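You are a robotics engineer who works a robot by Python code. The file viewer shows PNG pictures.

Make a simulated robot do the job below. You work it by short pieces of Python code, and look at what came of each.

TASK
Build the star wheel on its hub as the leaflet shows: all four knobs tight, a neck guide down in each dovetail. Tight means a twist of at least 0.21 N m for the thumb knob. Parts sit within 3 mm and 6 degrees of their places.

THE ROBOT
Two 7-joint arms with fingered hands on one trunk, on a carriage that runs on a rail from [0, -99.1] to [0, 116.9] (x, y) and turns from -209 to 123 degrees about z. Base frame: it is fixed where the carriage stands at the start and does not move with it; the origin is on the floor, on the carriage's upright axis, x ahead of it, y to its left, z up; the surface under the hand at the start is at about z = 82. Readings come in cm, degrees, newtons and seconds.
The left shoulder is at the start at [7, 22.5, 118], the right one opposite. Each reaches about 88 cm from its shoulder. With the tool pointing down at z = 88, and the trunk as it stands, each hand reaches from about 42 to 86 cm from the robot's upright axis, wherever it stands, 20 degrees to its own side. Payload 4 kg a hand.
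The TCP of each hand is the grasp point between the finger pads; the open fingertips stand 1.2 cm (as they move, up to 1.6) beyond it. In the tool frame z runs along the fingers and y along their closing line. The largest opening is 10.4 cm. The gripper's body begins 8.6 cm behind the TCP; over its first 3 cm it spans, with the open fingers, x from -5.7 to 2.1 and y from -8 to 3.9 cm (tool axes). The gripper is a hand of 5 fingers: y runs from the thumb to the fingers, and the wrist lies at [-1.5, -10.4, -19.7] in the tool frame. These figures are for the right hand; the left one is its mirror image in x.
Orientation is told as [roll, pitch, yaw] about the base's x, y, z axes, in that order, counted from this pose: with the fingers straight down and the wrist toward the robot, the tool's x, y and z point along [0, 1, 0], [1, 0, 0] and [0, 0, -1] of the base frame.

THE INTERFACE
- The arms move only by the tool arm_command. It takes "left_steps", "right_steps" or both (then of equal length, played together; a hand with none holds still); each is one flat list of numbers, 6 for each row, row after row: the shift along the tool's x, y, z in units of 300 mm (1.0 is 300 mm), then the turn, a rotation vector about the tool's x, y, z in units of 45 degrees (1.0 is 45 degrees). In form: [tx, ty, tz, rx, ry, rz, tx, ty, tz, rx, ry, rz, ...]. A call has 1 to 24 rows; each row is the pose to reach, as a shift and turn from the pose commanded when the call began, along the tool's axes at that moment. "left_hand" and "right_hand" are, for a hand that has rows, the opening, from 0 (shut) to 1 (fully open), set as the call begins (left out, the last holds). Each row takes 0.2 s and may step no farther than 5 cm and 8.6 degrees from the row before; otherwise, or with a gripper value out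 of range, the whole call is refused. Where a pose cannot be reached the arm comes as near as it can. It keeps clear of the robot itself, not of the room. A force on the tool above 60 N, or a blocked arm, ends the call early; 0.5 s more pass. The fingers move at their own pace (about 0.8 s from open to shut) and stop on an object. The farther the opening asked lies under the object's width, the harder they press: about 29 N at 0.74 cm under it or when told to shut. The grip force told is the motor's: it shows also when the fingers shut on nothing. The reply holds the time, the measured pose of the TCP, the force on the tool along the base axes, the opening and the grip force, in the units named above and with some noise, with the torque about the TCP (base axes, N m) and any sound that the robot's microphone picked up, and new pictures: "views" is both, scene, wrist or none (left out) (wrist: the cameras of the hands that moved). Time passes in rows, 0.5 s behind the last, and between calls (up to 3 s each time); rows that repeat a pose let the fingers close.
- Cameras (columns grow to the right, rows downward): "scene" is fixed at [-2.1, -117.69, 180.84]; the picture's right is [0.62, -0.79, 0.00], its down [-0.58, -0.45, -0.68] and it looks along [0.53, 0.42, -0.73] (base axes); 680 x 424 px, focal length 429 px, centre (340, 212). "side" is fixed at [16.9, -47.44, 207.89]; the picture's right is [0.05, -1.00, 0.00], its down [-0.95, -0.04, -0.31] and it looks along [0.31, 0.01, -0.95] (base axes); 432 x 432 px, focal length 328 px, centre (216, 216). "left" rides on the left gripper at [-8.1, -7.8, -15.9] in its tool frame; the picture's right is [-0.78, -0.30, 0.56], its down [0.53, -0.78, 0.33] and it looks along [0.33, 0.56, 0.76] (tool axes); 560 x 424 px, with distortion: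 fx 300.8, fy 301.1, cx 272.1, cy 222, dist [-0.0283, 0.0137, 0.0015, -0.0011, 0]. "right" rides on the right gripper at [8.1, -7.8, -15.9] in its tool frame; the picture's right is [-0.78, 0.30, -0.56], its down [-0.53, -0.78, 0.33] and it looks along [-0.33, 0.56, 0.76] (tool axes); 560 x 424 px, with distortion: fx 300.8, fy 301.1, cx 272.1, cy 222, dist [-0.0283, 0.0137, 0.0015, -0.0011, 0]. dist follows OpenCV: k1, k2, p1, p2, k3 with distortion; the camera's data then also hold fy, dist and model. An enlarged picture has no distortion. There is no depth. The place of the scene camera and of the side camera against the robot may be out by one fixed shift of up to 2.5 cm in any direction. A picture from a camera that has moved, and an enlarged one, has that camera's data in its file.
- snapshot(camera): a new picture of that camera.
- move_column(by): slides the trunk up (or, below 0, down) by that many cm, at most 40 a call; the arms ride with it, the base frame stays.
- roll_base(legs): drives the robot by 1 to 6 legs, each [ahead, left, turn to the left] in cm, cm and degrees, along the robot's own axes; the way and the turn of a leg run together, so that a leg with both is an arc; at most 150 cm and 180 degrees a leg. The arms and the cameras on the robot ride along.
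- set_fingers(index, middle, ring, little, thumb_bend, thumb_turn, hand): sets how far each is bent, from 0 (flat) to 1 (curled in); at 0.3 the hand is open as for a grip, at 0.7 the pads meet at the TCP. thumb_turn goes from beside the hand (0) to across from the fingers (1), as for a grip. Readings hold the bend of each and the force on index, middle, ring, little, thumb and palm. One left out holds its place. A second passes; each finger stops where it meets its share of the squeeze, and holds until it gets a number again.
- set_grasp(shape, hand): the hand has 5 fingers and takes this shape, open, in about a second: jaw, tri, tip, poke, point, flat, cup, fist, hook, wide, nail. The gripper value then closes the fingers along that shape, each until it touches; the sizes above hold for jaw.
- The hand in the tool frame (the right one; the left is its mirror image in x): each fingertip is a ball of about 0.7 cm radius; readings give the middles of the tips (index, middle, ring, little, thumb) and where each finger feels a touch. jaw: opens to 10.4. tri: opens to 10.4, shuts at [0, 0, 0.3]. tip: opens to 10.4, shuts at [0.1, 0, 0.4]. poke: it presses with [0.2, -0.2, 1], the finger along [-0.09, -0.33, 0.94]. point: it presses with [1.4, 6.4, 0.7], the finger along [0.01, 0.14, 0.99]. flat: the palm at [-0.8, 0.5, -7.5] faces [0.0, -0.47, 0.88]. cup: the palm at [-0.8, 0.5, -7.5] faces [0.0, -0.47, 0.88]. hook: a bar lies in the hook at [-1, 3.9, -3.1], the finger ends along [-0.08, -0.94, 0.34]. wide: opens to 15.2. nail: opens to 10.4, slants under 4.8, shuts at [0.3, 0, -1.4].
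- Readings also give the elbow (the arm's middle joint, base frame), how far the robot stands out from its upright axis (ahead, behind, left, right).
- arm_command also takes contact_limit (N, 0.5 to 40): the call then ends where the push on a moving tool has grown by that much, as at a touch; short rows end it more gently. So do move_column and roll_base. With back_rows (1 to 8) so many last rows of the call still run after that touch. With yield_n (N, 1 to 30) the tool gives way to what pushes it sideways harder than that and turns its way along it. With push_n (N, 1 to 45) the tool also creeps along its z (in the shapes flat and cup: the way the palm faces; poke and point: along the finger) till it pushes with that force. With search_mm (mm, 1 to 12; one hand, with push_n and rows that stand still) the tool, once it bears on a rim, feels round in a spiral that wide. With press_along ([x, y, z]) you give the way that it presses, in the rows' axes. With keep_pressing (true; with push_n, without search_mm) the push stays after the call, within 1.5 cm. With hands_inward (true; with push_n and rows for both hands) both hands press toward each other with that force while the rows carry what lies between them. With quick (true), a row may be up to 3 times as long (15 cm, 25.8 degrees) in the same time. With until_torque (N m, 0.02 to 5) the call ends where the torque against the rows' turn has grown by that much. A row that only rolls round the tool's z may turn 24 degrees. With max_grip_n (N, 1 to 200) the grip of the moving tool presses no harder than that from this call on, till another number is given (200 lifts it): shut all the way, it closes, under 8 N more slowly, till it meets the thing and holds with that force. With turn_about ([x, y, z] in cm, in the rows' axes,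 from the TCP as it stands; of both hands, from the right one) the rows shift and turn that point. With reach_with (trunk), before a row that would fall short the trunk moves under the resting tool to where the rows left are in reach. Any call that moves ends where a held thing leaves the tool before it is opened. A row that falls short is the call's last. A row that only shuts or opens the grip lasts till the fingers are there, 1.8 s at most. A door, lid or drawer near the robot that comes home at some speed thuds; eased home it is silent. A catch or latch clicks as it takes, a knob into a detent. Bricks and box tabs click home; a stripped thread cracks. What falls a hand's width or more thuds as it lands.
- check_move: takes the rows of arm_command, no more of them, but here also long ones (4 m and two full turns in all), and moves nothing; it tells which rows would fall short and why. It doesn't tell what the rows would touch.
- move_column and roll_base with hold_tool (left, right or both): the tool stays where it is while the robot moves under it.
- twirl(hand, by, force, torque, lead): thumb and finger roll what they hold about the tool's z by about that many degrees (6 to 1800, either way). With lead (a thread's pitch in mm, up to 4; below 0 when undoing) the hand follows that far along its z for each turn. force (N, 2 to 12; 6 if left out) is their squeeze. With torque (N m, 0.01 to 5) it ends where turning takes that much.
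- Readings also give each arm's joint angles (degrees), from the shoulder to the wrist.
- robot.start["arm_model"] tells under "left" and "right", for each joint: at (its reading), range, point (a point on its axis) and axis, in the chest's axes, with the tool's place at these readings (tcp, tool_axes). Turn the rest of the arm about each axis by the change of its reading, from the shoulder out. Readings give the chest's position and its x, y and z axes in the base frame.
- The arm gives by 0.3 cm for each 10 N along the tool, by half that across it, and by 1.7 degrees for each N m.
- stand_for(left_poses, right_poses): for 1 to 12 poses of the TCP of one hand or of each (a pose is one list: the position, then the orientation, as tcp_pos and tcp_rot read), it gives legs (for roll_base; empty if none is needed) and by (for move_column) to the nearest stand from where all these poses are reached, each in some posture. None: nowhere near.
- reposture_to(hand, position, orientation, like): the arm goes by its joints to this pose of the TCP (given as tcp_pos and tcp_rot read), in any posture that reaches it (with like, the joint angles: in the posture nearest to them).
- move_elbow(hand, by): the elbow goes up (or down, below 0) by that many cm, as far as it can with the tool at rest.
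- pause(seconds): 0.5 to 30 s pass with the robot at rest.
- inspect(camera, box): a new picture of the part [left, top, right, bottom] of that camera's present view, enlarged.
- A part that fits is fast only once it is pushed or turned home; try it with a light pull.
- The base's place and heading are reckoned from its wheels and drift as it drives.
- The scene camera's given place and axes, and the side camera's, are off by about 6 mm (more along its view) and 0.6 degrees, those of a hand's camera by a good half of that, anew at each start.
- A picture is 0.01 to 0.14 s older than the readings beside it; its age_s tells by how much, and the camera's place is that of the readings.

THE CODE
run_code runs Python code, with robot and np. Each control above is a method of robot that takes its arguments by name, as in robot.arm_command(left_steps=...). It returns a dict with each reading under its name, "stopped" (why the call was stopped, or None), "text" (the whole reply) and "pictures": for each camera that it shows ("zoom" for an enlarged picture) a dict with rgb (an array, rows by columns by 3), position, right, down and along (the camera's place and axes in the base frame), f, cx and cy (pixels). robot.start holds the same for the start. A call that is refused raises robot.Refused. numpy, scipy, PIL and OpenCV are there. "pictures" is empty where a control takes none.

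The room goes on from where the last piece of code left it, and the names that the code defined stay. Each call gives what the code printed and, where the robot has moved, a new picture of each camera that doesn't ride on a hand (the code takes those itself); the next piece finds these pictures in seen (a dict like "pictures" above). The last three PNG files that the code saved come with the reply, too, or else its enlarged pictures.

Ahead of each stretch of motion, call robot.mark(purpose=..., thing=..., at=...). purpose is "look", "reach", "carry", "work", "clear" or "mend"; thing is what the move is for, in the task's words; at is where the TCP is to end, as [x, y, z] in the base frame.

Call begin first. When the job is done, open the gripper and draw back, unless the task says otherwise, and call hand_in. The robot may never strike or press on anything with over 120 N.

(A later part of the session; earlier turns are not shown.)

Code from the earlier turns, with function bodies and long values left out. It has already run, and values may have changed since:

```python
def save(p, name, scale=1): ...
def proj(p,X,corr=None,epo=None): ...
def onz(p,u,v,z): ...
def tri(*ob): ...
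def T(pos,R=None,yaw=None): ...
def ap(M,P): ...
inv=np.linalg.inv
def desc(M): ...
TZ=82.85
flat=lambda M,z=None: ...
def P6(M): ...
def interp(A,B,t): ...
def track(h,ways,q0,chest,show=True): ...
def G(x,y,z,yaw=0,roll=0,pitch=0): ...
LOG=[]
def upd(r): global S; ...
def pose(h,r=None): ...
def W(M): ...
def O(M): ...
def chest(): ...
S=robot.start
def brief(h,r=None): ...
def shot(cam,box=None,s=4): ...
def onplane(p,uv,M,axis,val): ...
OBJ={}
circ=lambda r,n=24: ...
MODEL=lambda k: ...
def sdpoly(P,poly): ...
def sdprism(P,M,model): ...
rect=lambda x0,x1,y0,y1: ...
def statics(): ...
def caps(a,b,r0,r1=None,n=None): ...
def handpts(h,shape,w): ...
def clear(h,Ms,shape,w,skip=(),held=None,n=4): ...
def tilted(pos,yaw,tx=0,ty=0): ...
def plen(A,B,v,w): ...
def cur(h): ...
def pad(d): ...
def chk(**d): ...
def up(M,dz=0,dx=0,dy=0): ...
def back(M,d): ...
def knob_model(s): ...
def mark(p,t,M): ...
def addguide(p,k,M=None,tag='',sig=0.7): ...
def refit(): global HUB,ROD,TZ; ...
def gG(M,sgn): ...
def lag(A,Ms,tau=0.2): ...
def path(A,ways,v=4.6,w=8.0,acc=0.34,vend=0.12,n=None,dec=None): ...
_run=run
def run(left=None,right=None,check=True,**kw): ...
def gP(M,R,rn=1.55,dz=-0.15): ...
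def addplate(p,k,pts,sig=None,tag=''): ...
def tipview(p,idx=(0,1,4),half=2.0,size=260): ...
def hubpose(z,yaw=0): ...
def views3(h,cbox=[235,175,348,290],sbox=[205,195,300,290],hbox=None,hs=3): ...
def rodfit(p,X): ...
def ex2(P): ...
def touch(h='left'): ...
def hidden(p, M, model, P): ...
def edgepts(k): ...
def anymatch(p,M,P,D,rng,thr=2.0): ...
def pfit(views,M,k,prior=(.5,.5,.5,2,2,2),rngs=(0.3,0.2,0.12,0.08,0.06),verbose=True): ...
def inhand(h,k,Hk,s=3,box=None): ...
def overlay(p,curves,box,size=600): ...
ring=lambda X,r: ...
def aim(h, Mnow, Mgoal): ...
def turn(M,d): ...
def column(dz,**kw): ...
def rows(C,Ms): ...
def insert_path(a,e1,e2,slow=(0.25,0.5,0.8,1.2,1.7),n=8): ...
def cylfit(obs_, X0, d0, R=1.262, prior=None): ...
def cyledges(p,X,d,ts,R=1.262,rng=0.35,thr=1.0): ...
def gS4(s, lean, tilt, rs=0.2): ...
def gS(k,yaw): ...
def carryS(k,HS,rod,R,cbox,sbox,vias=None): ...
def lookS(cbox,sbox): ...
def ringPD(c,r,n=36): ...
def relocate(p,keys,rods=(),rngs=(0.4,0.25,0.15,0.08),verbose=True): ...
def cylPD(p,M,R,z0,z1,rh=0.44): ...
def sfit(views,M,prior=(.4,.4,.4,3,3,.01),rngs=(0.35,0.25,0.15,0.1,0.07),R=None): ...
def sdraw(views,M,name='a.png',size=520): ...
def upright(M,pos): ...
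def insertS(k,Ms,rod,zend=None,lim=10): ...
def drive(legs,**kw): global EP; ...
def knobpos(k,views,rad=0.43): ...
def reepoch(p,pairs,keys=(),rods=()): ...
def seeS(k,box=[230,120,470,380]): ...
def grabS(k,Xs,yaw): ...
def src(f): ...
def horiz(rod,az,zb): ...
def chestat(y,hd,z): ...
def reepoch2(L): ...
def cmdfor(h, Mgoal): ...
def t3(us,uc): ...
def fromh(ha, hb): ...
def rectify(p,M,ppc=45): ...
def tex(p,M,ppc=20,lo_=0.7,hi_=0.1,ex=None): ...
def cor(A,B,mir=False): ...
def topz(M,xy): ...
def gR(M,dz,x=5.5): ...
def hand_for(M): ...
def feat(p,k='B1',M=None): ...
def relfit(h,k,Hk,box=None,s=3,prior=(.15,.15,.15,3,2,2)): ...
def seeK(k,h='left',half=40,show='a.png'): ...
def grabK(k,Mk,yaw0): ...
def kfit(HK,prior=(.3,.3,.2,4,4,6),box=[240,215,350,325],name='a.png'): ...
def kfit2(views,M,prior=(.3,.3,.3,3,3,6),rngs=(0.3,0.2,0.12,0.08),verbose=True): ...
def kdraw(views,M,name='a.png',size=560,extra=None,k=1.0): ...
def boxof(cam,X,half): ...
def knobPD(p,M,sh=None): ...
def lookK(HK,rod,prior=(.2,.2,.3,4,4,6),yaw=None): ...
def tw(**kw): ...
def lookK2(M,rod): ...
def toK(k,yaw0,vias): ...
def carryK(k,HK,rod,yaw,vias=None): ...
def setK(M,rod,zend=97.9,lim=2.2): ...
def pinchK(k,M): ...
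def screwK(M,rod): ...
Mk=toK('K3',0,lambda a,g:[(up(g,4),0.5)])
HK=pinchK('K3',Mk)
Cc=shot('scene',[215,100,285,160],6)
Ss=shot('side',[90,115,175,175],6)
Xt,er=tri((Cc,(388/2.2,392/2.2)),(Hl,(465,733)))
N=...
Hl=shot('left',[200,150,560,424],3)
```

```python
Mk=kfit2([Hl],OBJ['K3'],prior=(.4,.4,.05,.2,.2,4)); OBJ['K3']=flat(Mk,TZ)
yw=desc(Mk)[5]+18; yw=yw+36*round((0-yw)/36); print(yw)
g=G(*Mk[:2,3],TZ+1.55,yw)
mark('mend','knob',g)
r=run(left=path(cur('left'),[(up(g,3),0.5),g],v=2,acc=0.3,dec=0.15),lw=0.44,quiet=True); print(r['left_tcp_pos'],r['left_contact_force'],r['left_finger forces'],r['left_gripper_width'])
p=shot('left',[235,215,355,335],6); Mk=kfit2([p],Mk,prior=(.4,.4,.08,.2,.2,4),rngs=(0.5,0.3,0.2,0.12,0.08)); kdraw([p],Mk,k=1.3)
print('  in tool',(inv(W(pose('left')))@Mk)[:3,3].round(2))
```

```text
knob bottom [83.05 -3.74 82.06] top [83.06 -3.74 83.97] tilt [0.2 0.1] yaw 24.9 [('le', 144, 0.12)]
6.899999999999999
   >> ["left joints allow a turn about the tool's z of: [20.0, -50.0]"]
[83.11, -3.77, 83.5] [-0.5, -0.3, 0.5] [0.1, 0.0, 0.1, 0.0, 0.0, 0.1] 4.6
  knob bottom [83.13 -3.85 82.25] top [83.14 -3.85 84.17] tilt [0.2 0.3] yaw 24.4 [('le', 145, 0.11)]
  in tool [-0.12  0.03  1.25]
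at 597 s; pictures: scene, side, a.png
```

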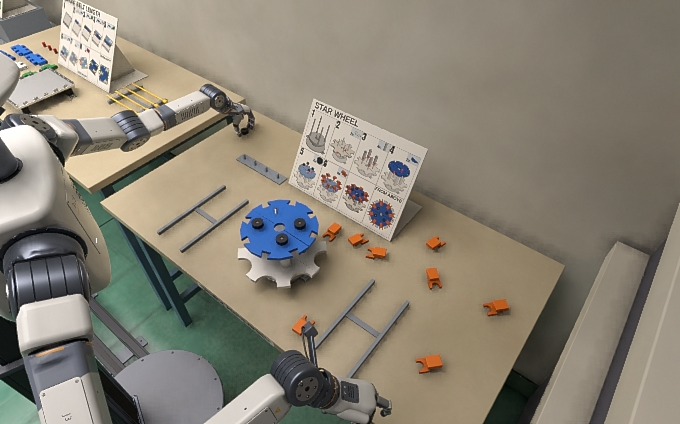

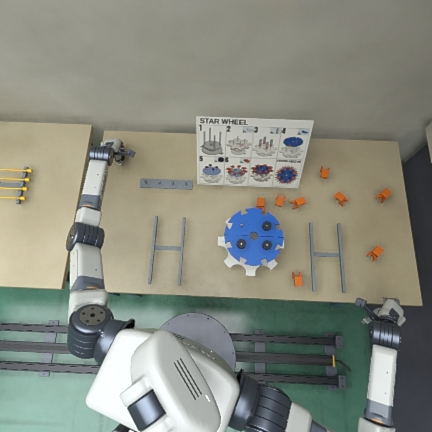

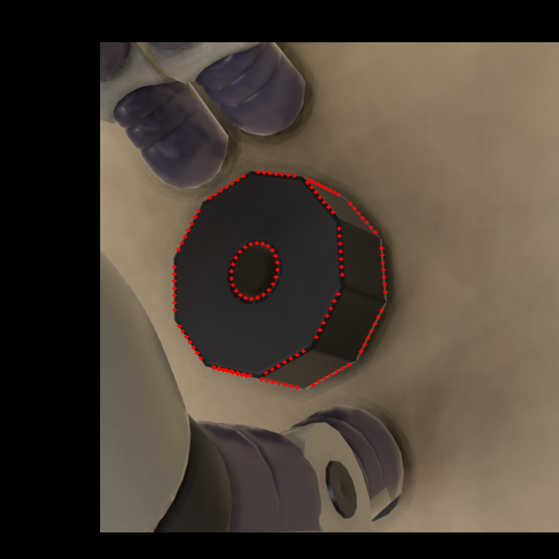

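```python
a=cur('left'); g=a@T([-0.1,0,-0.27])
r=run(left=[g],check=False,quiet=True)
r=run(left=[g]*4,lw=0,max_grip_n=12,check=False); touch('left')
assert 2.2<r['left_gripper_width']<3.2 and r['left_finger forces'][4]>2
p=shot('left',[235,215,355,335],6); Mk=kfit2([p],Mk,prior=(.3,.3,.08,1,1,4)); HK=inv(W(pose('left')))@Mk; print('  in tool',HK[:3,3].round(2)); kdraw([p],Mk,k=1.3)
```

```text
>> ["left joints allow a turn about the tool's z of: [20.0, -50.0]"]
left t 599.0 stop None pos [83.23, -3.92, 83.89] [0.2, 0.0, 6.9] F [-0.2, 0.0, -0.5] Tq [0.01, -0.02, -0.03] w 2.66 g 8.4
   bend [0.61, 0.61, 0.96, 0.97, 0.59, 1.0] ff [2.2, 3.2, 0.1, 0.0, 5.0, 0.0] q [44.8, 39.0, -16.8, 40.4, 33.0, -49.7, 10.3] elb [40.71, -4.6, 107.35]
   tips [[-0.86, 1.79, 0.39], [0.8, 1.93, 0.23], [2.5, -0.7, -5.57], [3.64, -0.81, -6.32], [0.02, -2.18, 0.31]]
   off target [ 0.13 -0.05  0.01] 0.17
   >> ["left joints allow a turn about the tool's z of: [20.0, -50.0]"]
   ['left_touch: [[-0.72, 1.4, 0.39], [0.72, 1.4, 0.27], -, -, [0.19, -1.56, 0.28]]']
  knob bottom [82.89 -3.79 82.3 ] top [82.93 -3.79 84.21] tilt [1.3 0.1] yaw 22.3 [('le', 139, 0.06)]
  in tool [ 0.13 -0.31  1.59]
at 599 s; pictures: scene, side, a.png
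```

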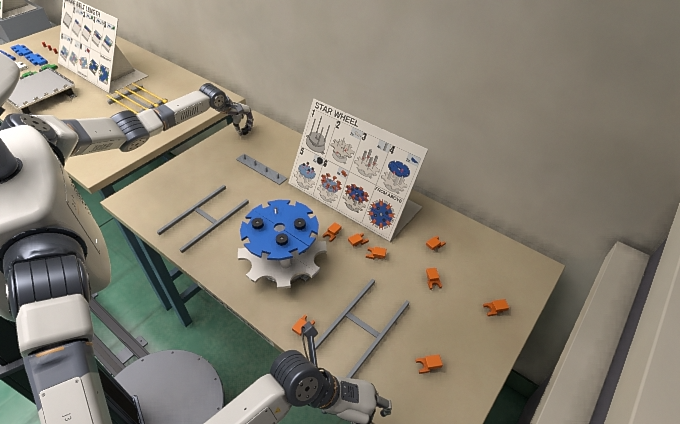

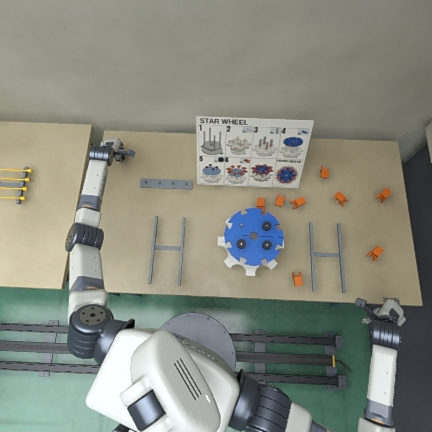

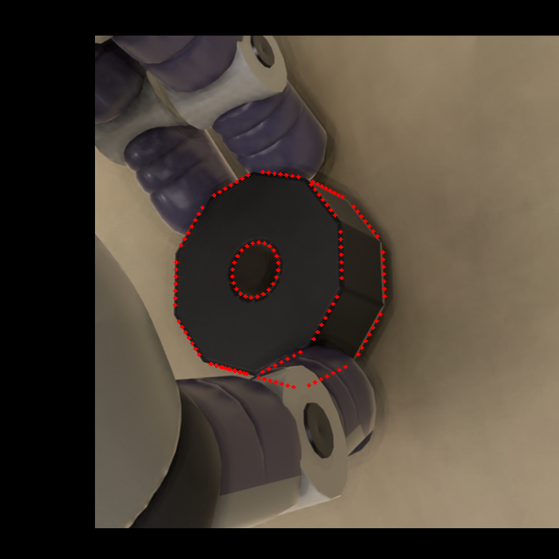

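```python
HK=T([0.05,-0.15,1.55],HK[:3,:3])
track('left',[O(x) for x in (G(78,-12,87.5,-5),G(64,-30,98,-35),G(50.4,-54.6,101.6,-72),G(50.4,-54.6,99.2,-72))],S['left_joint angles'],chest())
M=carryK('K3',HK,'FL',-72,lambda a,hv:[(up(a,2.0),1.5),(G(78,-12,87.8,-5),0.5),(G(62,-34,101,-40),0.5)])
```

```text
[ 78.03 -12.04  87.5    0.     0.    -4.93] [ 34.  43. -18.  69.  37. -60.  15.] err 0.0 elbow [ 37.  -1. 105.]
[ 64.05 -30.05  98.     0.     0.   -34.93] [ 38.  50. -33. 106.  50. -74.  20.] err 0.0 elbow [ 38.   1. 108.]
[ 50.48 -54.67 101.6    0.     0.   -71.93] [ 63.  27. -62. 104.  59. -73.  16.] err 0.0 elbow [ 46. -14. 112.]
[ 50.48 -54.67  99.2    0.     0.   -71.93] [ 63.  28. -67. 103.  59. -69.  17.] err 0.0 elbow [ 46. -13. 112.]
19 [(1.4, 'rodFL', 37, [-0.9, 1.0, 1.1]), (2.91, 'B2', 41, [-0.0, 1.4, 1.1]), (3.58, 'B1', 41, [-1.4, -0.7, 1.0]), (3.92, 'S4', 41, [-0.0, 1.4, 1.1])]
left t 603.3 stop None pos [50.57, -54.83, 101.73] [-0.1, -0.3, -71.8] F [0.3, 0.3, -0.4] Tq [0.01, -0.03, -0.02] w 2.48 g 8.4
   bend [0.62, 0.61, 1.0, 1.0, 0.59, 1.0] ff [3.0, 4.4, 0.0, 0.1, 7.3, 0.1] q [48.4, 16.3, -42.1, 103.6, 47.6, -87.5, 4.9] elb [41.61, -18.32, 103.79]
   tips [[-0.86, 1.79, 0.39], [0.95, 1.87, 0.34], [2.5, -0.39, -6.62], [3.71, -0.58, -7.07], [0.01, -2.04, 0.33]]
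   off target [ 0.09 -0.02  0.21] 0.34
   >> ["left joints allow a turn about the tool's z of: [170.0, -160.0]"]
   ['left_touch: [[-0.71, 1.29, 0.43], [0.78, 1.49, 0.39], -, -, [0.14, -1.57, 0.37]]']
  reloc [ 0.27 -0.22  0.09] [-0.12 -0.06  0.  ] 803 0.2
  knob bottom [ 50.61 -54.75  99.82] top [ 50.65 -54.74 101.73] tilt [1.2 0.1] yaw -56.6 [('le', 128, 0.09), ('sc', 129, 0.17), ('si', 108, 0.23)]
  rod [ 50.4  -54.59  99.19] in tool [0.12 0.01 1.91]
at 603 s; pictures: scene, side, a.png
```

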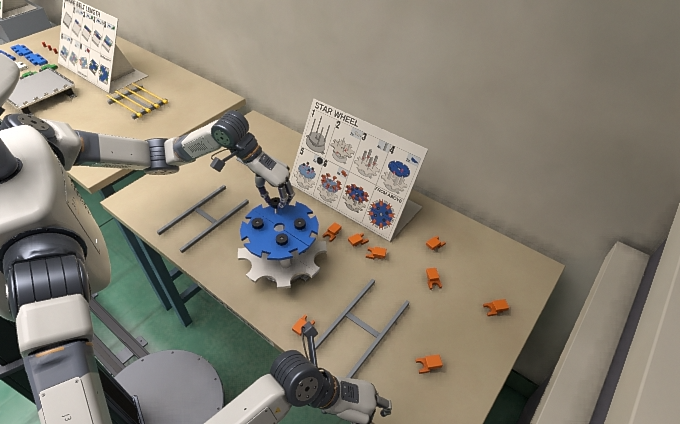

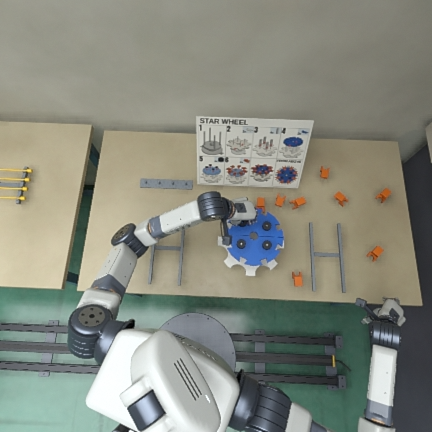

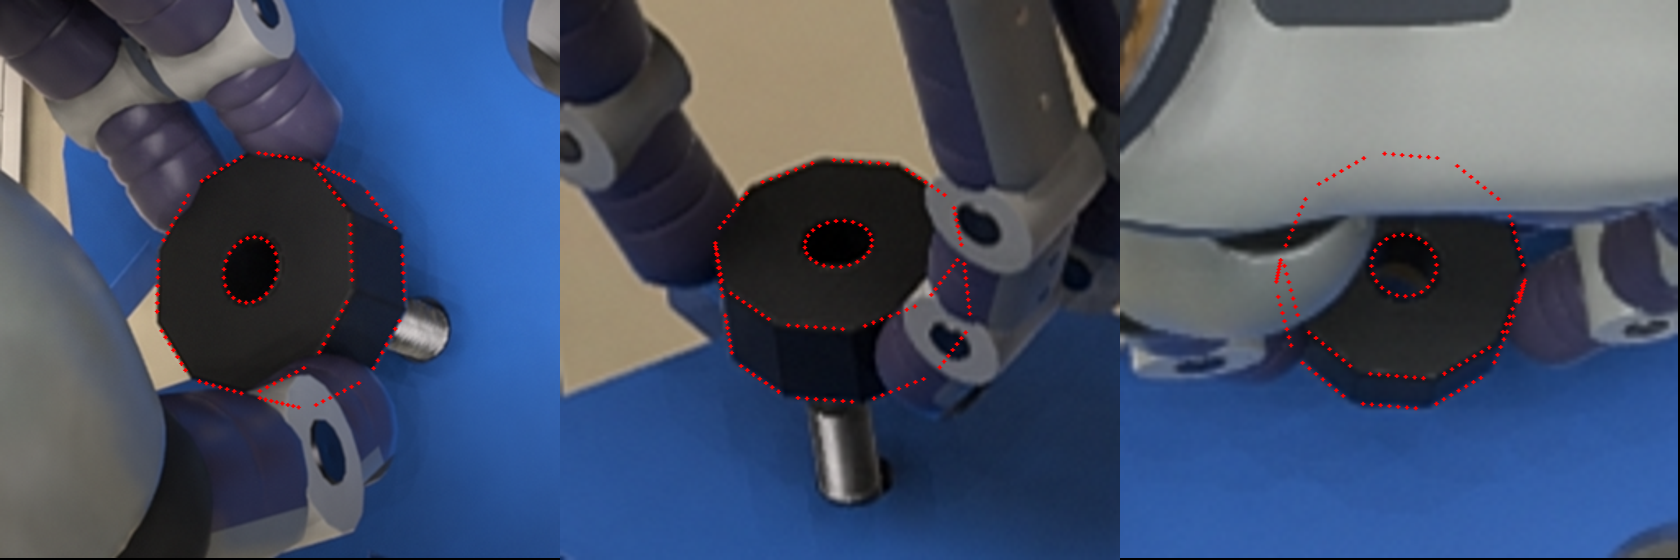

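```python
HK=setK(M,'FL'); M=lookK(HK,'FL')
assert 97.95<M[2,3]<98.25 and np.linalg.norm(M[:2,3]-ROD['FL'][:2])<0.15
OBJ['K3']=flat(M); a=cur('left'); Hk=inv(W(pose('left')))@M
mark('reach','knob',a)
r=run(left=[a,a,up(a,0.8),up(a,2.0),up(a,2.8)],lw=0.45,quiet=True)
r=upd(robot.set_grasp(shape='tip',hand='left'))
g=a@T([Hk[0,3],Hk[1,3],Hk[2,3]-1.5])
r=run(left=[up(g,2.8),up(g,2.6),up(g,1.8),up(g,0.9),up(g,0.3),g],lw=0.42); 
M=lookK2(M,'FL')
```

```text
left t 606.1 stop stopped in row 10 (left hand): the force on the tool changed by as much as was asked; the commanded pose now lies on the row's line, as far along as the tool got pos [50.23, -54.54, 99.93] [-0.2, -0.3, -71.7] F [-0.7, -1.0, -0.3] Tq [-0.03, 0.0, -0.03] w 2.35 g 8.5
   bend [0.62, 0.61, 1.0, 1.0, 0.6, 1.0] ff [4.3, 4.5, 0.0, 0.0, 7.3, 0.0] q [46.4, 16.9, -42.7, 103.8, 46.6, -85.6, 4.5] elb [40.58, -17.89, 103.22]
   tips [[-0.72, 1.78, 0.43], [0.84, 1.77, 0.46], [2.5, -0.39, -6.62], [3.71, -0.58, -7.07], [0.01, -2.04, 0.33]]
   off target [-0.08  0.15  0.12] 0.32
   >> ["left joints allow a turn about the tool's z of: [170.0, -70.0]", "stopped in row 10 (left hand): the force on the tool changed by as much as was asked; the commanded pose now lies on the row's line, as far along as the tool got"]
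   ['left_touch: [[-0.63, 1.28, 0.37], [0.75, 1.39, 0.37], -, -, [0.07, -1.54, 0.35]]']
  bottom now [ 50.26 -54.46  98.02]
  reloc [ 0.09 -0.09  0.08] [-0.16 -0.07 -0.09] 697 0.19
  knob bottom [ 50.34 -54.64  98.06] top [ 50.36 -54.61  99.98] tilt [0.7 0.9] yaw -56.0 [('le', 124, 0.14), ('sc', 131, 0.17), ('si', 102, 0.24)]
  rod [ 50.4  -54.59  99.19] in tool [0.13 0.21 1.87]
   >> ["left joints allow a turn about the tool's z of: [170.0, -60.0]"]
left t 611.6 stop None pos [50.43, -54.84, 99.48] [0.2, -0.2, -71.8] F [-0.2, 0.4, 0.4] Tq [0.0, -0.03, 0.02] w 4.3 g 0.0
   bend [0.53, 0.93, 0.95, 0.96, 0.55, 1.0] ff [0.0, 0.0, 0.0, 0.1, 0.1, 0.1] q [46.4, 16.8, -43.2, 103.4, 46.0, -85.3, 4.3] elb [40.6, -17.85, 103.29]
   tips [[0.0, 2.94, 0.4], [0.83, -0.46, -4.72], [2.51, -0.67, -5.57], [3.55, -0.87, -6.19], [0.06, -3.05, 0.37]]
   off target [ 0.01 -0.14 -0.08] 0.42
   >> ["left joints allow a turn about the tool's z of: [170.0, -70.0]"]
  reloc [ 0.08 -0.25  0.01] [-0.05  0.01 -0.11] 668 0.18
  knob bottom [ 50.34 -54.64  98.07] top [ 50.36 -54.61  99.98] tilt [0.6 0.8] yaw 15.7 [('le', 138, 0.11), ('sc', 145, 0.1), ('si', 106, 0.23)]
  in tool [ 0.03 -0.13  1.41]
at 612 s; pictures: scene, side, a.png
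```

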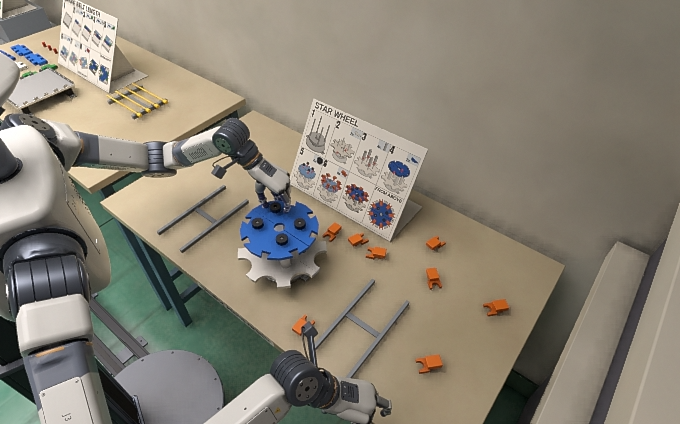

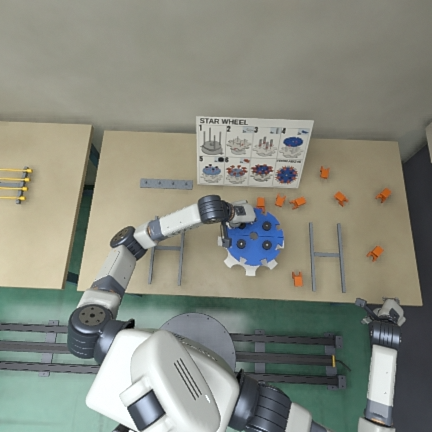

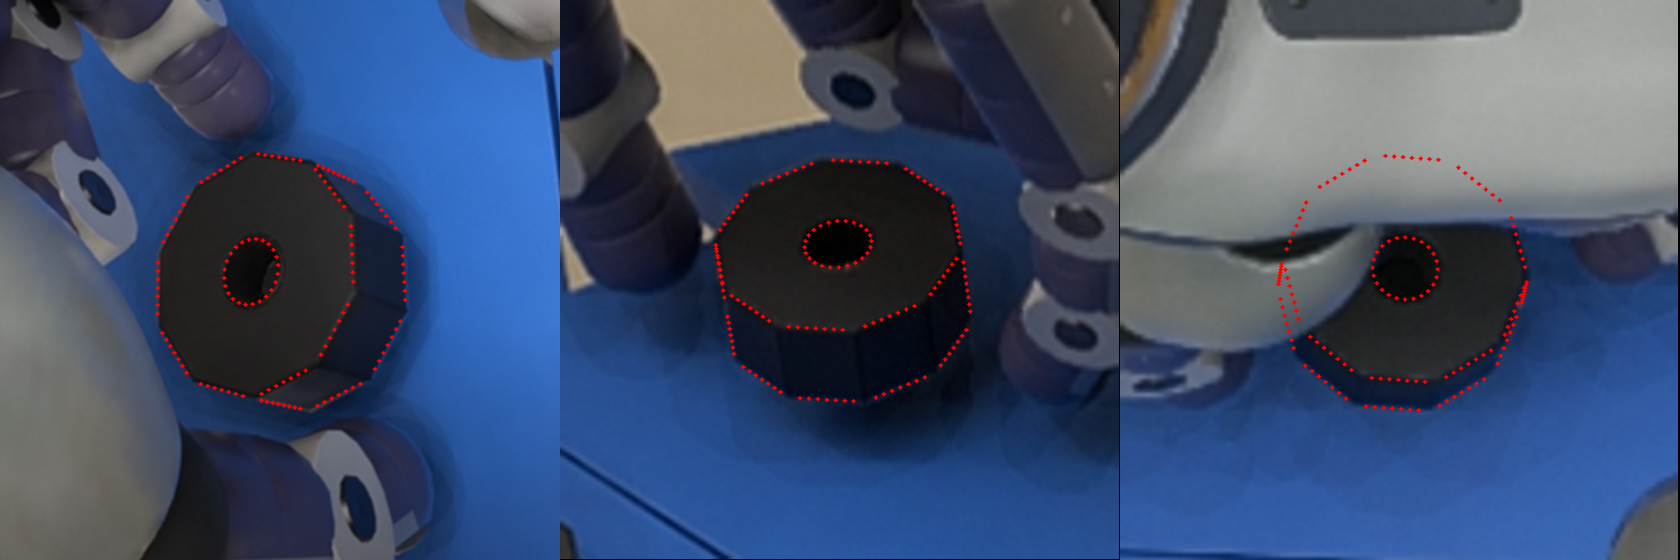

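```python
mark('work','knob',up(cur('left'),-0.5))
r=tw(by=1800,force=6,torque=0.07,lead=1.25)
M=lookK2(up(M,-0.45),'FL')
```

```text
left t 673.6 stop the twist at the wrist rose to the torque asked for pos [50.35, -54.74, 99.23] [0.3, -0.3, -71.8] F [0.6, -0.6, 0.2] Tq [-0.01, 0.01, -0.02] w 3.32 g 0.1
   bend [0.56, 0.93, 0.95, 0.96, 0.57, 1.0] ff [0.0, 0.1, 0.1, 0.0, 0.1, 0.0] q [46.0, 16.8, -43.4, 103.2, 45.8, -84.8, 4.1] elb [40.42, -17.64, 103.07]
   tips [[-0.58, 2.41, 0.47], [0.8, -0.27, -4.82], [2.49, -0.57, -5.55], [3.55, -0.87, -6.19], [0.48, -2.61, 0.29]]
['fingers rolled: 1113.0', 'strokes: 30', 'stopped: the twist at the wrist rose to the torque asked for']
  reloc [-0.07 -0.11  0.11] [-0.03  0.05 -0.07] 659 0.17
  knob bottom [ 50.35 -54.6   97.54] top [ 50.36 -54.61  99.46] tilt [ 0.5 -0.4] yaw -3.6 [('le', 145, 0.16), ('sc', 143, 0.18), ('si', 103, 0.24)]
  in tool [ 0.08 -0.06  1.69]
at 674 s; pictures: scene, side, a.png
```

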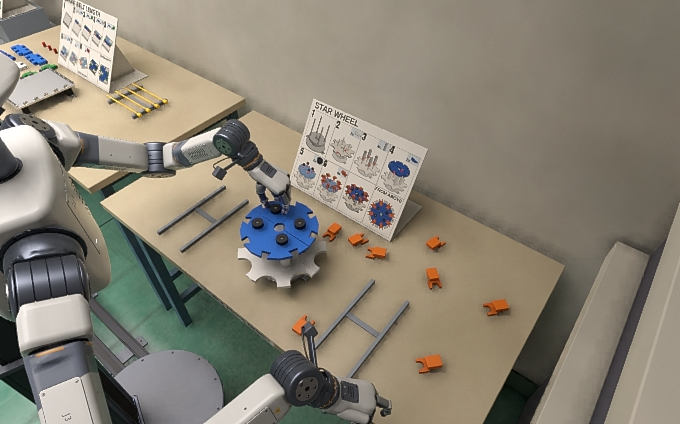

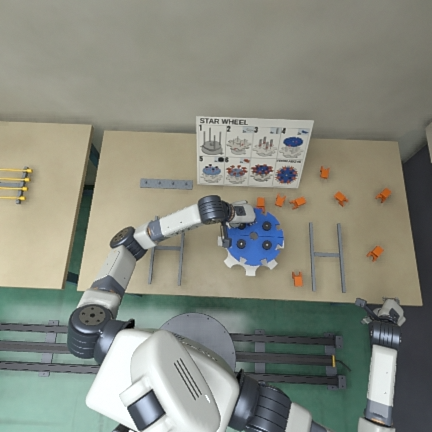

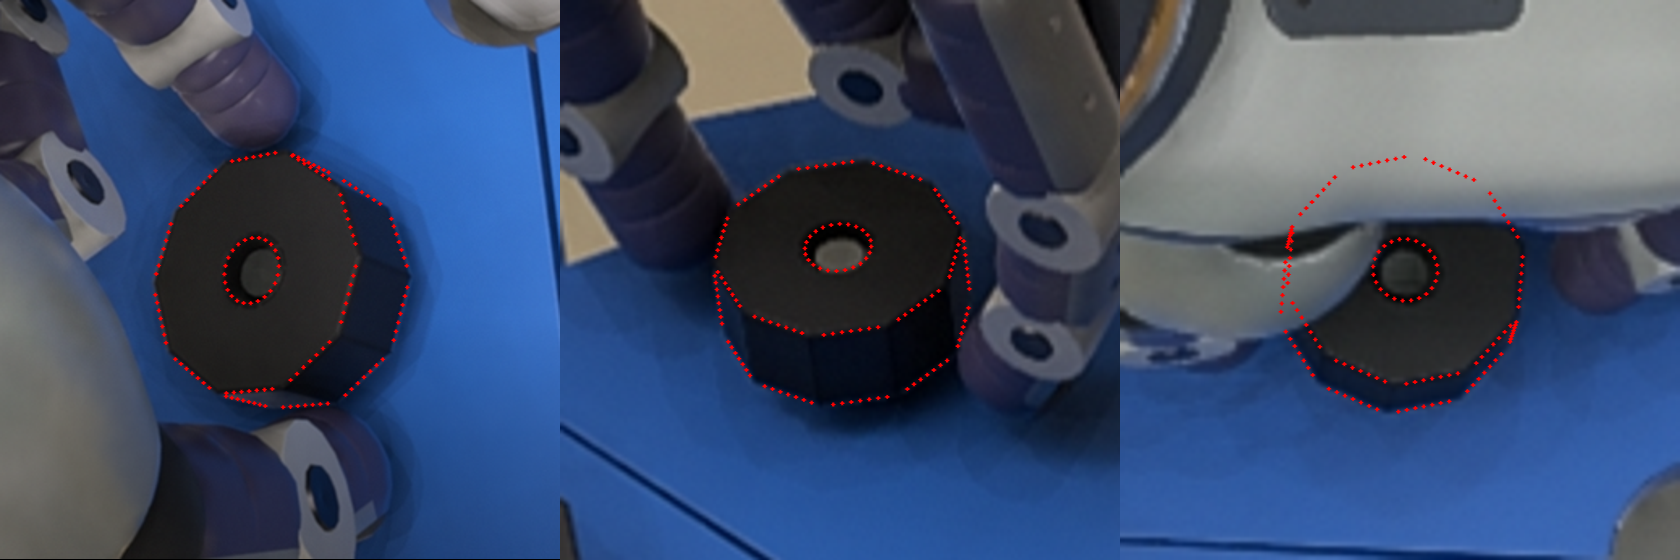

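```python
OBJ['K3']=flat(M,97.55)
def flatyaw(M,y0):
    yw=desc(M)[5]+18; return yw+36*round((y0-yw)/36)
a=cur('left'); Hk=inv(W(pose('left')))@M
g=G(*ap(a,[Hk[0,3],Hk[1,3]+0.1,Hk[2,3]-1.58]),flatyaw(M,-60))
mark('reach','knob',g)
r=run(left=[a,up(a,0.5),up(interp(a,g,0.2),1.5),up(interp(a,g,0.6),2.4),up(g,2.8)],lw=0.45,quiet=True)
r=upd(robot.set_grasp(shape='tri',hand='left'))
r=run(left=[up(g,2.8),up(g,2.6),up(g,1.8),up(g,0.9),up(g,0.3),g],lw=0.42)
def kin(M):
    p=shot('left',[235,215,355,335],6); N=kfit2([p],M,prior=(.3,.3,.15,.2,.2,4),rngs=(0.4,0.3,0.2,0.12,0.08)); kdraw([p],N,k=1.3); Hk=inv(W(pose('left')))@N
    print('  in tool',Hk[:3,3].round(2)); return N,Hk
N,Hk=kin(OBJ['K3'])
```

```text
>> ["left joints allow a turn about the tool's z of: [190.0, -50.0]"]
left t 678.4 stop None pos [50.45, -54.68, 98.94] [0.1, 0.2, -57.6] F [-0.4, -0.9, 0.2] Tq [-0.03, 0.03, 0.0] w 4.47 g 0.0
   bend [0.53, 0.53, 0.95, 0.96, 0.52, 1.0] ff [0.0, 0.1, 0.0, 0.0, 0.0, 0.0] q [44.9, 15.4, -44.7, 106.0, 35.3, -88.4, 18.8] elb [40.05, -18.05, 102.67]
   tips [[-0.94, 2.89, 0.39], [0.83, 2.97, 0.4], [2.48, -0.77, -5.58], [3.66, -0.83, -6.14], [0.04, -2.98, 0.23]]
   off target [ 0.01  0.08 -0.18] 0.23
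   >> ["left joints allow a turn about the tool's z of: [190.0, -60.0]"]
  knob bottom [ 50.38 -54.66  97.59] top [ 50.38 -54.66  99.51] tilt [0.1 0. ] yaw -3.8 [('le', 145, 0.11)]
  in tool [-0.02  0.05  1.35]
at 678 s; pictures: scene, side, a.png
```

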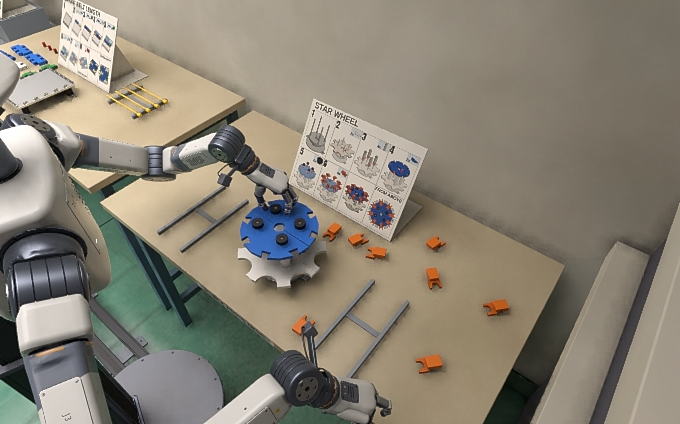

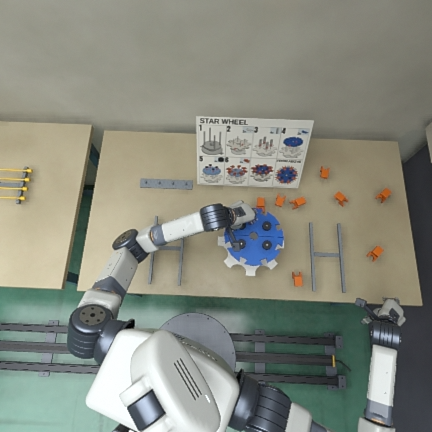

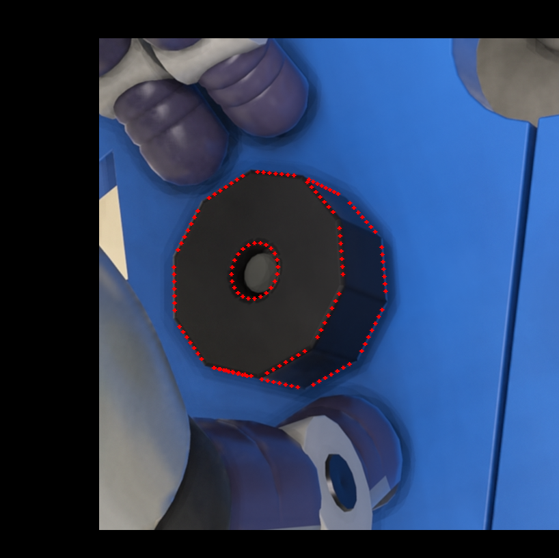

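```python
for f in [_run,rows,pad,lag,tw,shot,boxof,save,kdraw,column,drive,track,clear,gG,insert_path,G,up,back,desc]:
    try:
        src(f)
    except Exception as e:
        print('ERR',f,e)
brief('left'); touch('left'); print(S['text'])
print(desc(cur('left')), desc(W(pose('left'))))
for k in ['K1','K2','K3','K4']: print(k,desc(OBJ[k]))
print(ROD)
```

```text
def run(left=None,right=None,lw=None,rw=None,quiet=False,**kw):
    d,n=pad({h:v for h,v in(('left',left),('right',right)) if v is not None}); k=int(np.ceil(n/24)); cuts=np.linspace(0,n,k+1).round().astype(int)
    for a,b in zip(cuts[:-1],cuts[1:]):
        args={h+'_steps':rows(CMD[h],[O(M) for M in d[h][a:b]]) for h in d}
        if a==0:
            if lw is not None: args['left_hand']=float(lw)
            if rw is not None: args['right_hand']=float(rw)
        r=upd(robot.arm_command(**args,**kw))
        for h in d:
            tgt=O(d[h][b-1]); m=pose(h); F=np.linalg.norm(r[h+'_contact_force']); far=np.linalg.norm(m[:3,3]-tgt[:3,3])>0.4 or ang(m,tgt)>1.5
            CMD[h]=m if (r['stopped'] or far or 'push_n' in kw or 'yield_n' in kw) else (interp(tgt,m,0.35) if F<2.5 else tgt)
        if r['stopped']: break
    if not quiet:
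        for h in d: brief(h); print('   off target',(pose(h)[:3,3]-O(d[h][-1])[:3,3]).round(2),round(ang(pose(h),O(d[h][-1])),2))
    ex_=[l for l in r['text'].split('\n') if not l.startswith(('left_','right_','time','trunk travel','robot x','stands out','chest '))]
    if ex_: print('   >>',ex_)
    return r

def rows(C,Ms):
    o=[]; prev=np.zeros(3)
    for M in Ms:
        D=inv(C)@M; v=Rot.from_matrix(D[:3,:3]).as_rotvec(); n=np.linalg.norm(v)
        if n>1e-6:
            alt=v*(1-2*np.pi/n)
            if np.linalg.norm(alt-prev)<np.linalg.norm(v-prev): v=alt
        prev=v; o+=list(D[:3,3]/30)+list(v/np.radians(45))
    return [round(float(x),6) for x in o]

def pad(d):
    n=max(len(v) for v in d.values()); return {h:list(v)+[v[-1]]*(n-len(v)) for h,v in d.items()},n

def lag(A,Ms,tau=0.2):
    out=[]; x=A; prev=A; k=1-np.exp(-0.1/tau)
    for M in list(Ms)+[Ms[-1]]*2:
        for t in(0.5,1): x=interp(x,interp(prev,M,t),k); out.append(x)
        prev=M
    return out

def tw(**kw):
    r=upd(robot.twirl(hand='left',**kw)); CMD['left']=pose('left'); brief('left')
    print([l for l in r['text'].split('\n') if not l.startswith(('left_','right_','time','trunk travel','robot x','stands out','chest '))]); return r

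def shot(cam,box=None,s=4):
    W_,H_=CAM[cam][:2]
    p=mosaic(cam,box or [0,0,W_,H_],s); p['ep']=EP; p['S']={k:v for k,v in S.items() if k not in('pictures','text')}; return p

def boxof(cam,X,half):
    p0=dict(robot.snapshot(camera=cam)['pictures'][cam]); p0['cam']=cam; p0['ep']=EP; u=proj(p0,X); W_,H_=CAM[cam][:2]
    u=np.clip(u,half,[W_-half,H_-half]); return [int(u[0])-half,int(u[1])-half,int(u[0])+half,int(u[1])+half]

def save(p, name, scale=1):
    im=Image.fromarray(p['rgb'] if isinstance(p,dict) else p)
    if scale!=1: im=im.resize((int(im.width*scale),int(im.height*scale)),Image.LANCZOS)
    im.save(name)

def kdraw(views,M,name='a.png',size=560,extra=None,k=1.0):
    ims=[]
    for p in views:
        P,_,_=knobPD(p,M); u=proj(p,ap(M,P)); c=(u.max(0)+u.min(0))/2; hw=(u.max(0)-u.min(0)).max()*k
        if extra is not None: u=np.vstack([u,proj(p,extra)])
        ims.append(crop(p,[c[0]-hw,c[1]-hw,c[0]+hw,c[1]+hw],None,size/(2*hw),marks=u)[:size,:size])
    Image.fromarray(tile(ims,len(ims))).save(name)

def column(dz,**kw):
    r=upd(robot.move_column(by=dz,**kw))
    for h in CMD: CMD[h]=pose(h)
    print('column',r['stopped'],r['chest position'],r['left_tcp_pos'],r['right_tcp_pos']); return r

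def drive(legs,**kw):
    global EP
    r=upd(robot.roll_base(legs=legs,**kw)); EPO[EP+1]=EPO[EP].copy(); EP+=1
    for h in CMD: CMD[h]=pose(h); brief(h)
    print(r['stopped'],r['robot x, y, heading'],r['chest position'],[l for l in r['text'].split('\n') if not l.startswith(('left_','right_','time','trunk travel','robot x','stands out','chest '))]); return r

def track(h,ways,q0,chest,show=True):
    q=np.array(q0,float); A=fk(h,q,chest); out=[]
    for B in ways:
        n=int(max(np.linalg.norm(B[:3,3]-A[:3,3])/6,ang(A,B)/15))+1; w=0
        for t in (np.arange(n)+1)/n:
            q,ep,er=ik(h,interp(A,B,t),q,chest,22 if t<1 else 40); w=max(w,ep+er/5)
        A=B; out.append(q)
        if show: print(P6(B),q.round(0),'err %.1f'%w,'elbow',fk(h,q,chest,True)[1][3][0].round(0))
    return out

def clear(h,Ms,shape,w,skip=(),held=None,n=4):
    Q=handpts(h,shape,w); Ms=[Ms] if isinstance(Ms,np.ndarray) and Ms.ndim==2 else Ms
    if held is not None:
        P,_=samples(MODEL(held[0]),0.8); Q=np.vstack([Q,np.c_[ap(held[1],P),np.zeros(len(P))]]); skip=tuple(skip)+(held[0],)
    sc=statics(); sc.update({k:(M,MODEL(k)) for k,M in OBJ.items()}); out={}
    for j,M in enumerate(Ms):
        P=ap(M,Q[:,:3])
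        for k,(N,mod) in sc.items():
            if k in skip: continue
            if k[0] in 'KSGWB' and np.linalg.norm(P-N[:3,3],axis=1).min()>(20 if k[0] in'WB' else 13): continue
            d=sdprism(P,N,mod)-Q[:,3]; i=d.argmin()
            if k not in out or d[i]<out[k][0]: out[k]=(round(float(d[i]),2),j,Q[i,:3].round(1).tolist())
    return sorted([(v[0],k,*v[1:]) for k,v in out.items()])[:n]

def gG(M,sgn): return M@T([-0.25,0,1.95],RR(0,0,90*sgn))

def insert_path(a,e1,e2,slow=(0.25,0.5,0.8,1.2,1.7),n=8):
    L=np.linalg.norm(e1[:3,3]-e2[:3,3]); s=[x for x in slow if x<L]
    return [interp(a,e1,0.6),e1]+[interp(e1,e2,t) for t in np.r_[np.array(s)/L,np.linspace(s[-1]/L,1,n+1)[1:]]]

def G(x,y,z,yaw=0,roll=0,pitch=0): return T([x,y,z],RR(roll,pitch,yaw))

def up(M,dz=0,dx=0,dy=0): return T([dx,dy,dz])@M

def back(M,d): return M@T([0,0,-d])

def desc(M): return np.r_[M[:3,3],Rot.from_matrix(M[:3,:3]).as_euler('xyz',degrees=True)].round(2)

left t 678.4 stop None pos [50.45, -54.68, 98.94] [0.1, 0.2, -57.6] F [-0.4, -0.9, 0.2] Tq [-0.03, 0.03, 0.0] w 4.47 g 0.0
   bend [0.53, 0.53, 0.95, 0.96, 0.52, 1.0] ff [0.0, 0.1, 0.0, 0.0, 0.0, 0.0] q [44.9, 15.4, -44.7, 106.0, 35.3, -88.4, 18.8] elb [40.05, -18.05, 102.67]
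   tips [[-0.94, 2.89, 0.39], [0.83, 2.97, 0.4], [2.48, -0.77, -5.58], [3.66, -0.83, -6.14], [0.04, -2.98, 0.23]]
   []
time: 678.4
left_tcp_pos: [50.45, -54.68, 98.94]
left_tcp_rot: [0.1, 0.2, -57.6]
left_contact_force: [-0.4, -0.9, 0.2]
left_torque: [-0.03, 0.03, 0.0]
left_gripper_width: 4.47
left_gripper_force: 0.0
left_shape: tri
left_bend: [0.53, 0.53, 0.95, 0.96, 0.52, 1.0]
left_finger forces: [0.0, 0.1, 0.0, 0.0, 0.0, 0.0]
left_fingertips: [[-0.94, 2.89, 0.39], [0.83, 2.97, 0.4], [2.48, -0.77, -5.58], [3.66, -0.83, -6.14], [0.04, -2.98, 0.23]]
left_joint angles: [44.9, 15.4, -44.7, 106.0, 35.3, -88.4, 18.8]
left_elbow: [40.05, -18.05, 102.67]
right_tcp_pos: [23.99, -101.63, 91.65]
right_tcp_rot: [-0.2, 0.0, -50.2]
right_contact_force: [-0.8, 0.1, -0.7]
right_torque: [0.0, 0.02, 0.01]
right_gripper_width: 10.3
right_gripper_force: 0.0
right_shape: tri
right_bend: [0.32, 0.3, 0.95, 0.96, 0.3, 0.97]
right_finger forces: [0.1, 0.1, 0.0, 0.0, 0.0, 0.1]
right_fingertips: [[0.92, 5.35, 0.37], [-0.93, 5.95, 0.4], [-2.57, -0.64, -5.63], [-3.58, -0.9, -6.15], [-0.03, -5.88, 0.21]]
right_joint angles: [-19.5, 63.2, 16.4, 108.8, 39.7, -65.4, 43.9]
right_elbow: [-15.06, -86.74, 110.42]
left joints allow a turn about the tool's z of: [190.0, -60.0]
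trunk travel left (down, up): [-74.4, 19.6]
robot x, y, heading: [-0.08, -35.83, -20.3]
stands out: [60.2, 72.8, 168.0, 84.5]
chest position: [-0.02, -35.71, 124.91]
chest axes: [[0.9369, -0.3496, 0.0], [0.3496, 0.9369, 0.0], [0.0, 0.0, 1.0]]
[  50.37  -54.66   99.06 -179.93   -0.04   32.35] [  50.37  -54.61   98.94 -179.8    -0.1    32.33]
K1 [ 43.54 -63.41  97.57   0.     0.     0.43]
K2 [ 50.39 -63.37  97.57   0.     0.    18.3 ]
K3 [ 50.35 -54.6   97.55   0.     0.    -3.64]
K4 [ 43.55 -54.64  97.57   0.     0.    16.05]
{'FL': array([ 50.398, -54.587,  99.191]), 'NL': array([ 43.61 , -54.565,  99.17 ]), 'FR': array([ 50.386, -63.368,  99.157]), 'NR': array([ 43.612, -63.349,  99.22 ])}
at 678 s; pictures: none, as the robot has not moved
```

```python
N0,Hk=kin(OBJ['K3'])
a=cur('left'); a=up(a,0.1)
mark('work','knob',a)
r=run(left=[a]*6,lw=0.0,max_grip_n=25,check=False); touch('left')
N1,Hk=kin(N0)
```

```text
knob bottom [ 50.38 -54.66  97.59] top [ 50.38 -54.66  99.51] tilt [0.1 0. ] yaw -3.8 [('le', 145, 0.1)]
  in tool [-0.02  0.05  1.34]
left t 680.8 stop None pos [50.46, -54.85, 99.12] [0.1, 0.2, -57.6] F [-1.0, 0.6, -0.3] Tq [0.04, 0.04, 0.04] w 2.03 g 25.7
   bend [0.63, 0.63, 1.0, 1.0, 0.58, 1.0] ff [10.6, 10.8, 0.1, 0.1, 22.3, 0.1] q [45.1, 15.3, -44.6, 106.1, 35.3, -88.6, 18.9] elb [40.05, -18.05, 102.67]
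   tips [[-0.88, 1.58, 0.37], [0.88, 1.55, 0.33], [2.45, -0.59, -6.44], [3.63, -0.57, -7.0], [-0.06, -2.21, 0.33]]
   off target [ 0.01 -0.12 -0.04] 0.15
   >> ["left joints allow a turn about the tool's z of: [190.0, -50.0]"]
   ['left_touch: [[-0.81, 1.18, 0.47], [0.77, 1.17, 0.32], -, -, [-0.04, -1.78, 0.36]]']
  knob bottom [ 50.48 -54.74  97.45] top [ 50.48 -54.74  99.37] tilt [ 0.2 -0. ] yaw -4.4 [('le', 135, 0.13)]
  in tool [0.1  0.02 1.67]
at 681 s; pictures: scene, side, a.png
```

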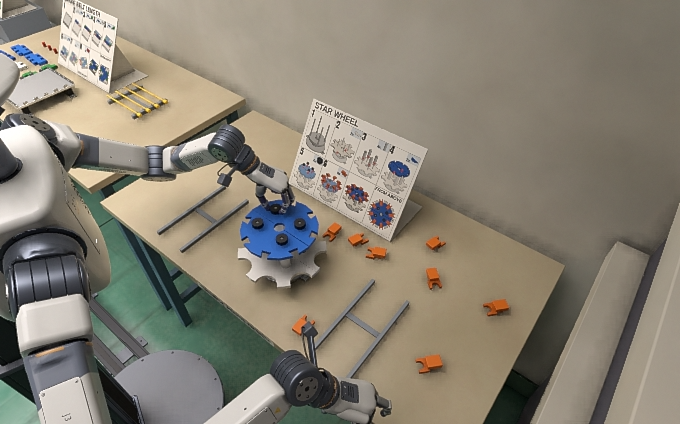

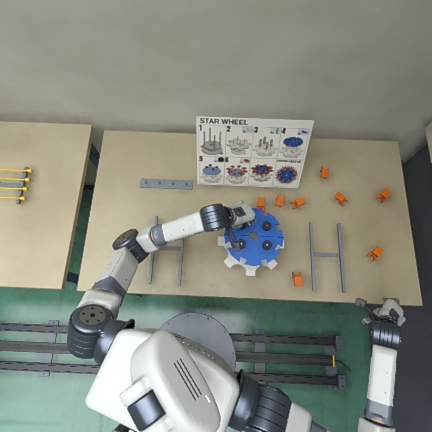

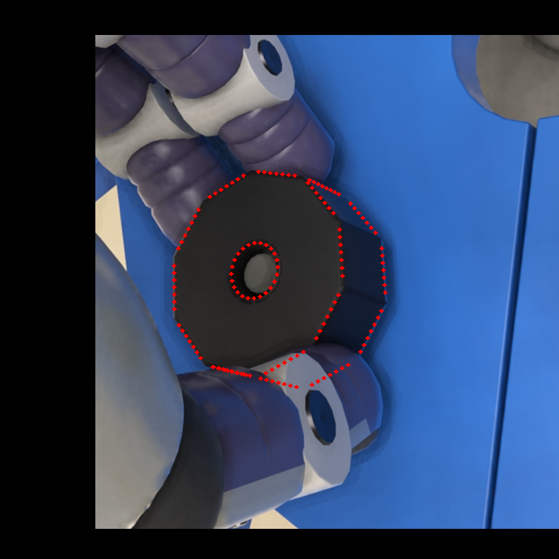

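```python
def xtra(r): return [l for l in r['text'].split('\n') if not l.startswith(('left_','right_','time','trunk travel','robot x','stands out','chest '))]
a=cur('left'); mark('work','knob',a)
tq0=np.array(S['left_torque'])
Ms=[turn(a,-2.5*i) for i in range(1,25)]
r=run(left=Ms,until_torque=0.28,check=False); touch('left')
N2,Hk=kin(N1)
```

```text
left t 687.7 stop stopped in row 20 (left hand): the torque grew by the amount asked; the commanded pose is now the measured one pos [50.66, -54.83, 99.0] [0.0, -0.3, -103.6] F [1.2, -0.2, 0.2] Tq [0.05, 0.0, 0.3] w 1.94 g 25.1
   bend [0.62, 0.65, 1.0, 1.0, 0.58, 1.0] ff [15.1, 9.2, 0.0, 0.0, 23.4, 0.0] q [51.4, 16.6, -43.4, 90.5, 68.9, -85.4, -31.3] elb [42.58, -18.53, 105.47]
   tips [[-0.9, 1.67, 0.44], [0.92, 1.42, 0.4], [2.49, -0.38, -6.56], [3.63, -0.57, -7.0], [0.09, -2.15, 0.31]]
   off target [ 0.21 -0.06 -0.14] 14.0
   >> ["left joints allow a turn about the tool's z of: [140.0, -100.0]", 'stopped in row 20 (left hand): the torque grew by the amount asked; the commanded pose is now the measured one']
   ['left_touch: [[-0.86, 1.36, 0.37], [0.73, 1.04, 0.35], -, -, [-0.06, -1.77, 0.32]]']
  knob bottom [ 50.34 -54.72  97.59] top [ 50.34 -54.72  99.5 ] tilt [ 0.2 -0. ] yaw 0.9 [('le', 137, 0.14)]
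  in tool [-0.25  0.01  1.41]
at 688 s; pictures: scene, side, a.png
```

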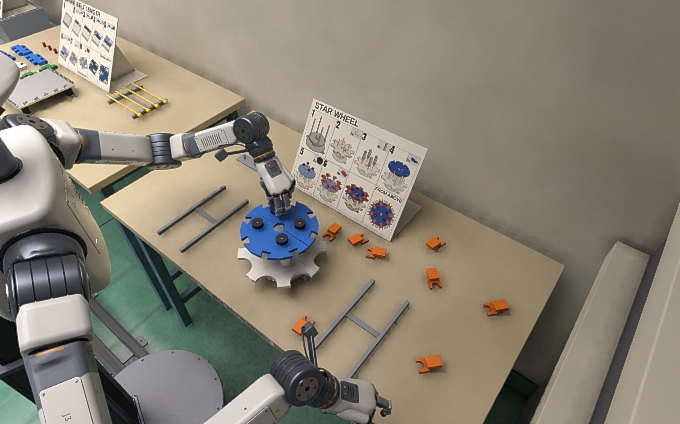

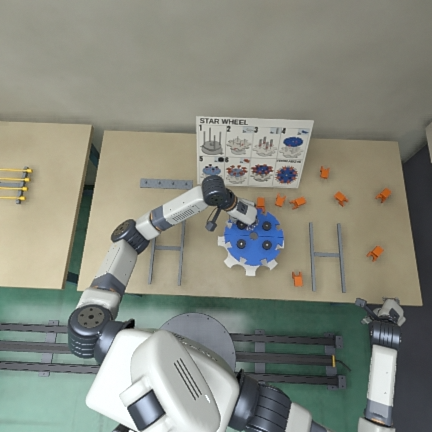

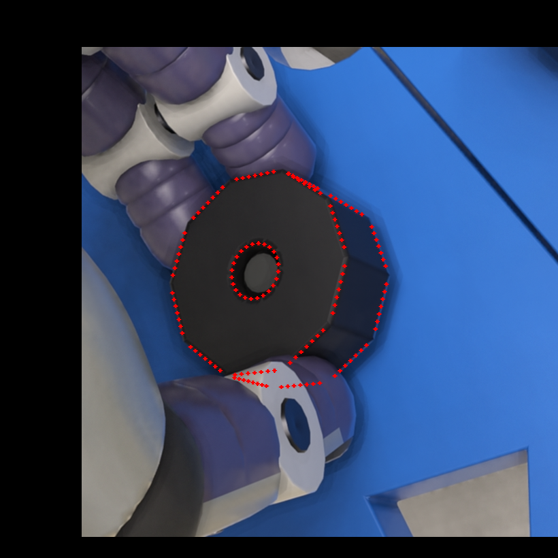

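```python
r=upd(robot.pause(seconds=0.6)); brief('left'); print(xtra(r))
print([ (l['time'],l['left_torque']) for l in LOG[-8:]])
OBJ['K3']=T(OBJ['K3'][:3,3],yaw=0.9)
for k in ['K1','K2','K4']: print(k,flatyaw(OBJ[k],-60))
```

```text
left t 688.3 stop None pos [50.66, -54.83, 99.0] [0.0, -0.2, -103.6] F [1.5, -1.7, 0.4] Tq [-0.03, -0.01, 0.26] w 1.94 g 24.9
   bend [0.62, 0.65, 1.0, 1.0, 0.58, 1.0] ff [15.1, 9.5, 0.0, 0.0, 23.0, 0.0] q [51.4, 16.6, -43.4, 90.5, 68.9, -85.4, -31.2] elb [42.58, -18.53, 105.47]
   tips [[-0.9, 1.67, 0.44], [0.92, 1.42, 0.4], [2.49, -0.38, -6.56], [3.63, -0.57, -7.0], [0.09, -2.15, 0.31]]
[]
[(611.6, [0.0, -0.03, 0.02]), (673.6, [-0.01, 0.01, -0.02]), (675.5, [0.02, 0.01, -0.02]), (676.4, [-0.04, 0.0, -0.03]), (678.4, [-0.03, 0.03, 0.0]), (680.8, [0.04, 0.04, 0.04]), (687.7, [0.05, 0.0, 0.3]), (688.3, [-0.03, -0.01, 0.26])]
K1 -53.57
K2 -71.7
K4 -73.95
at 688 s; pictures: scene, side
```

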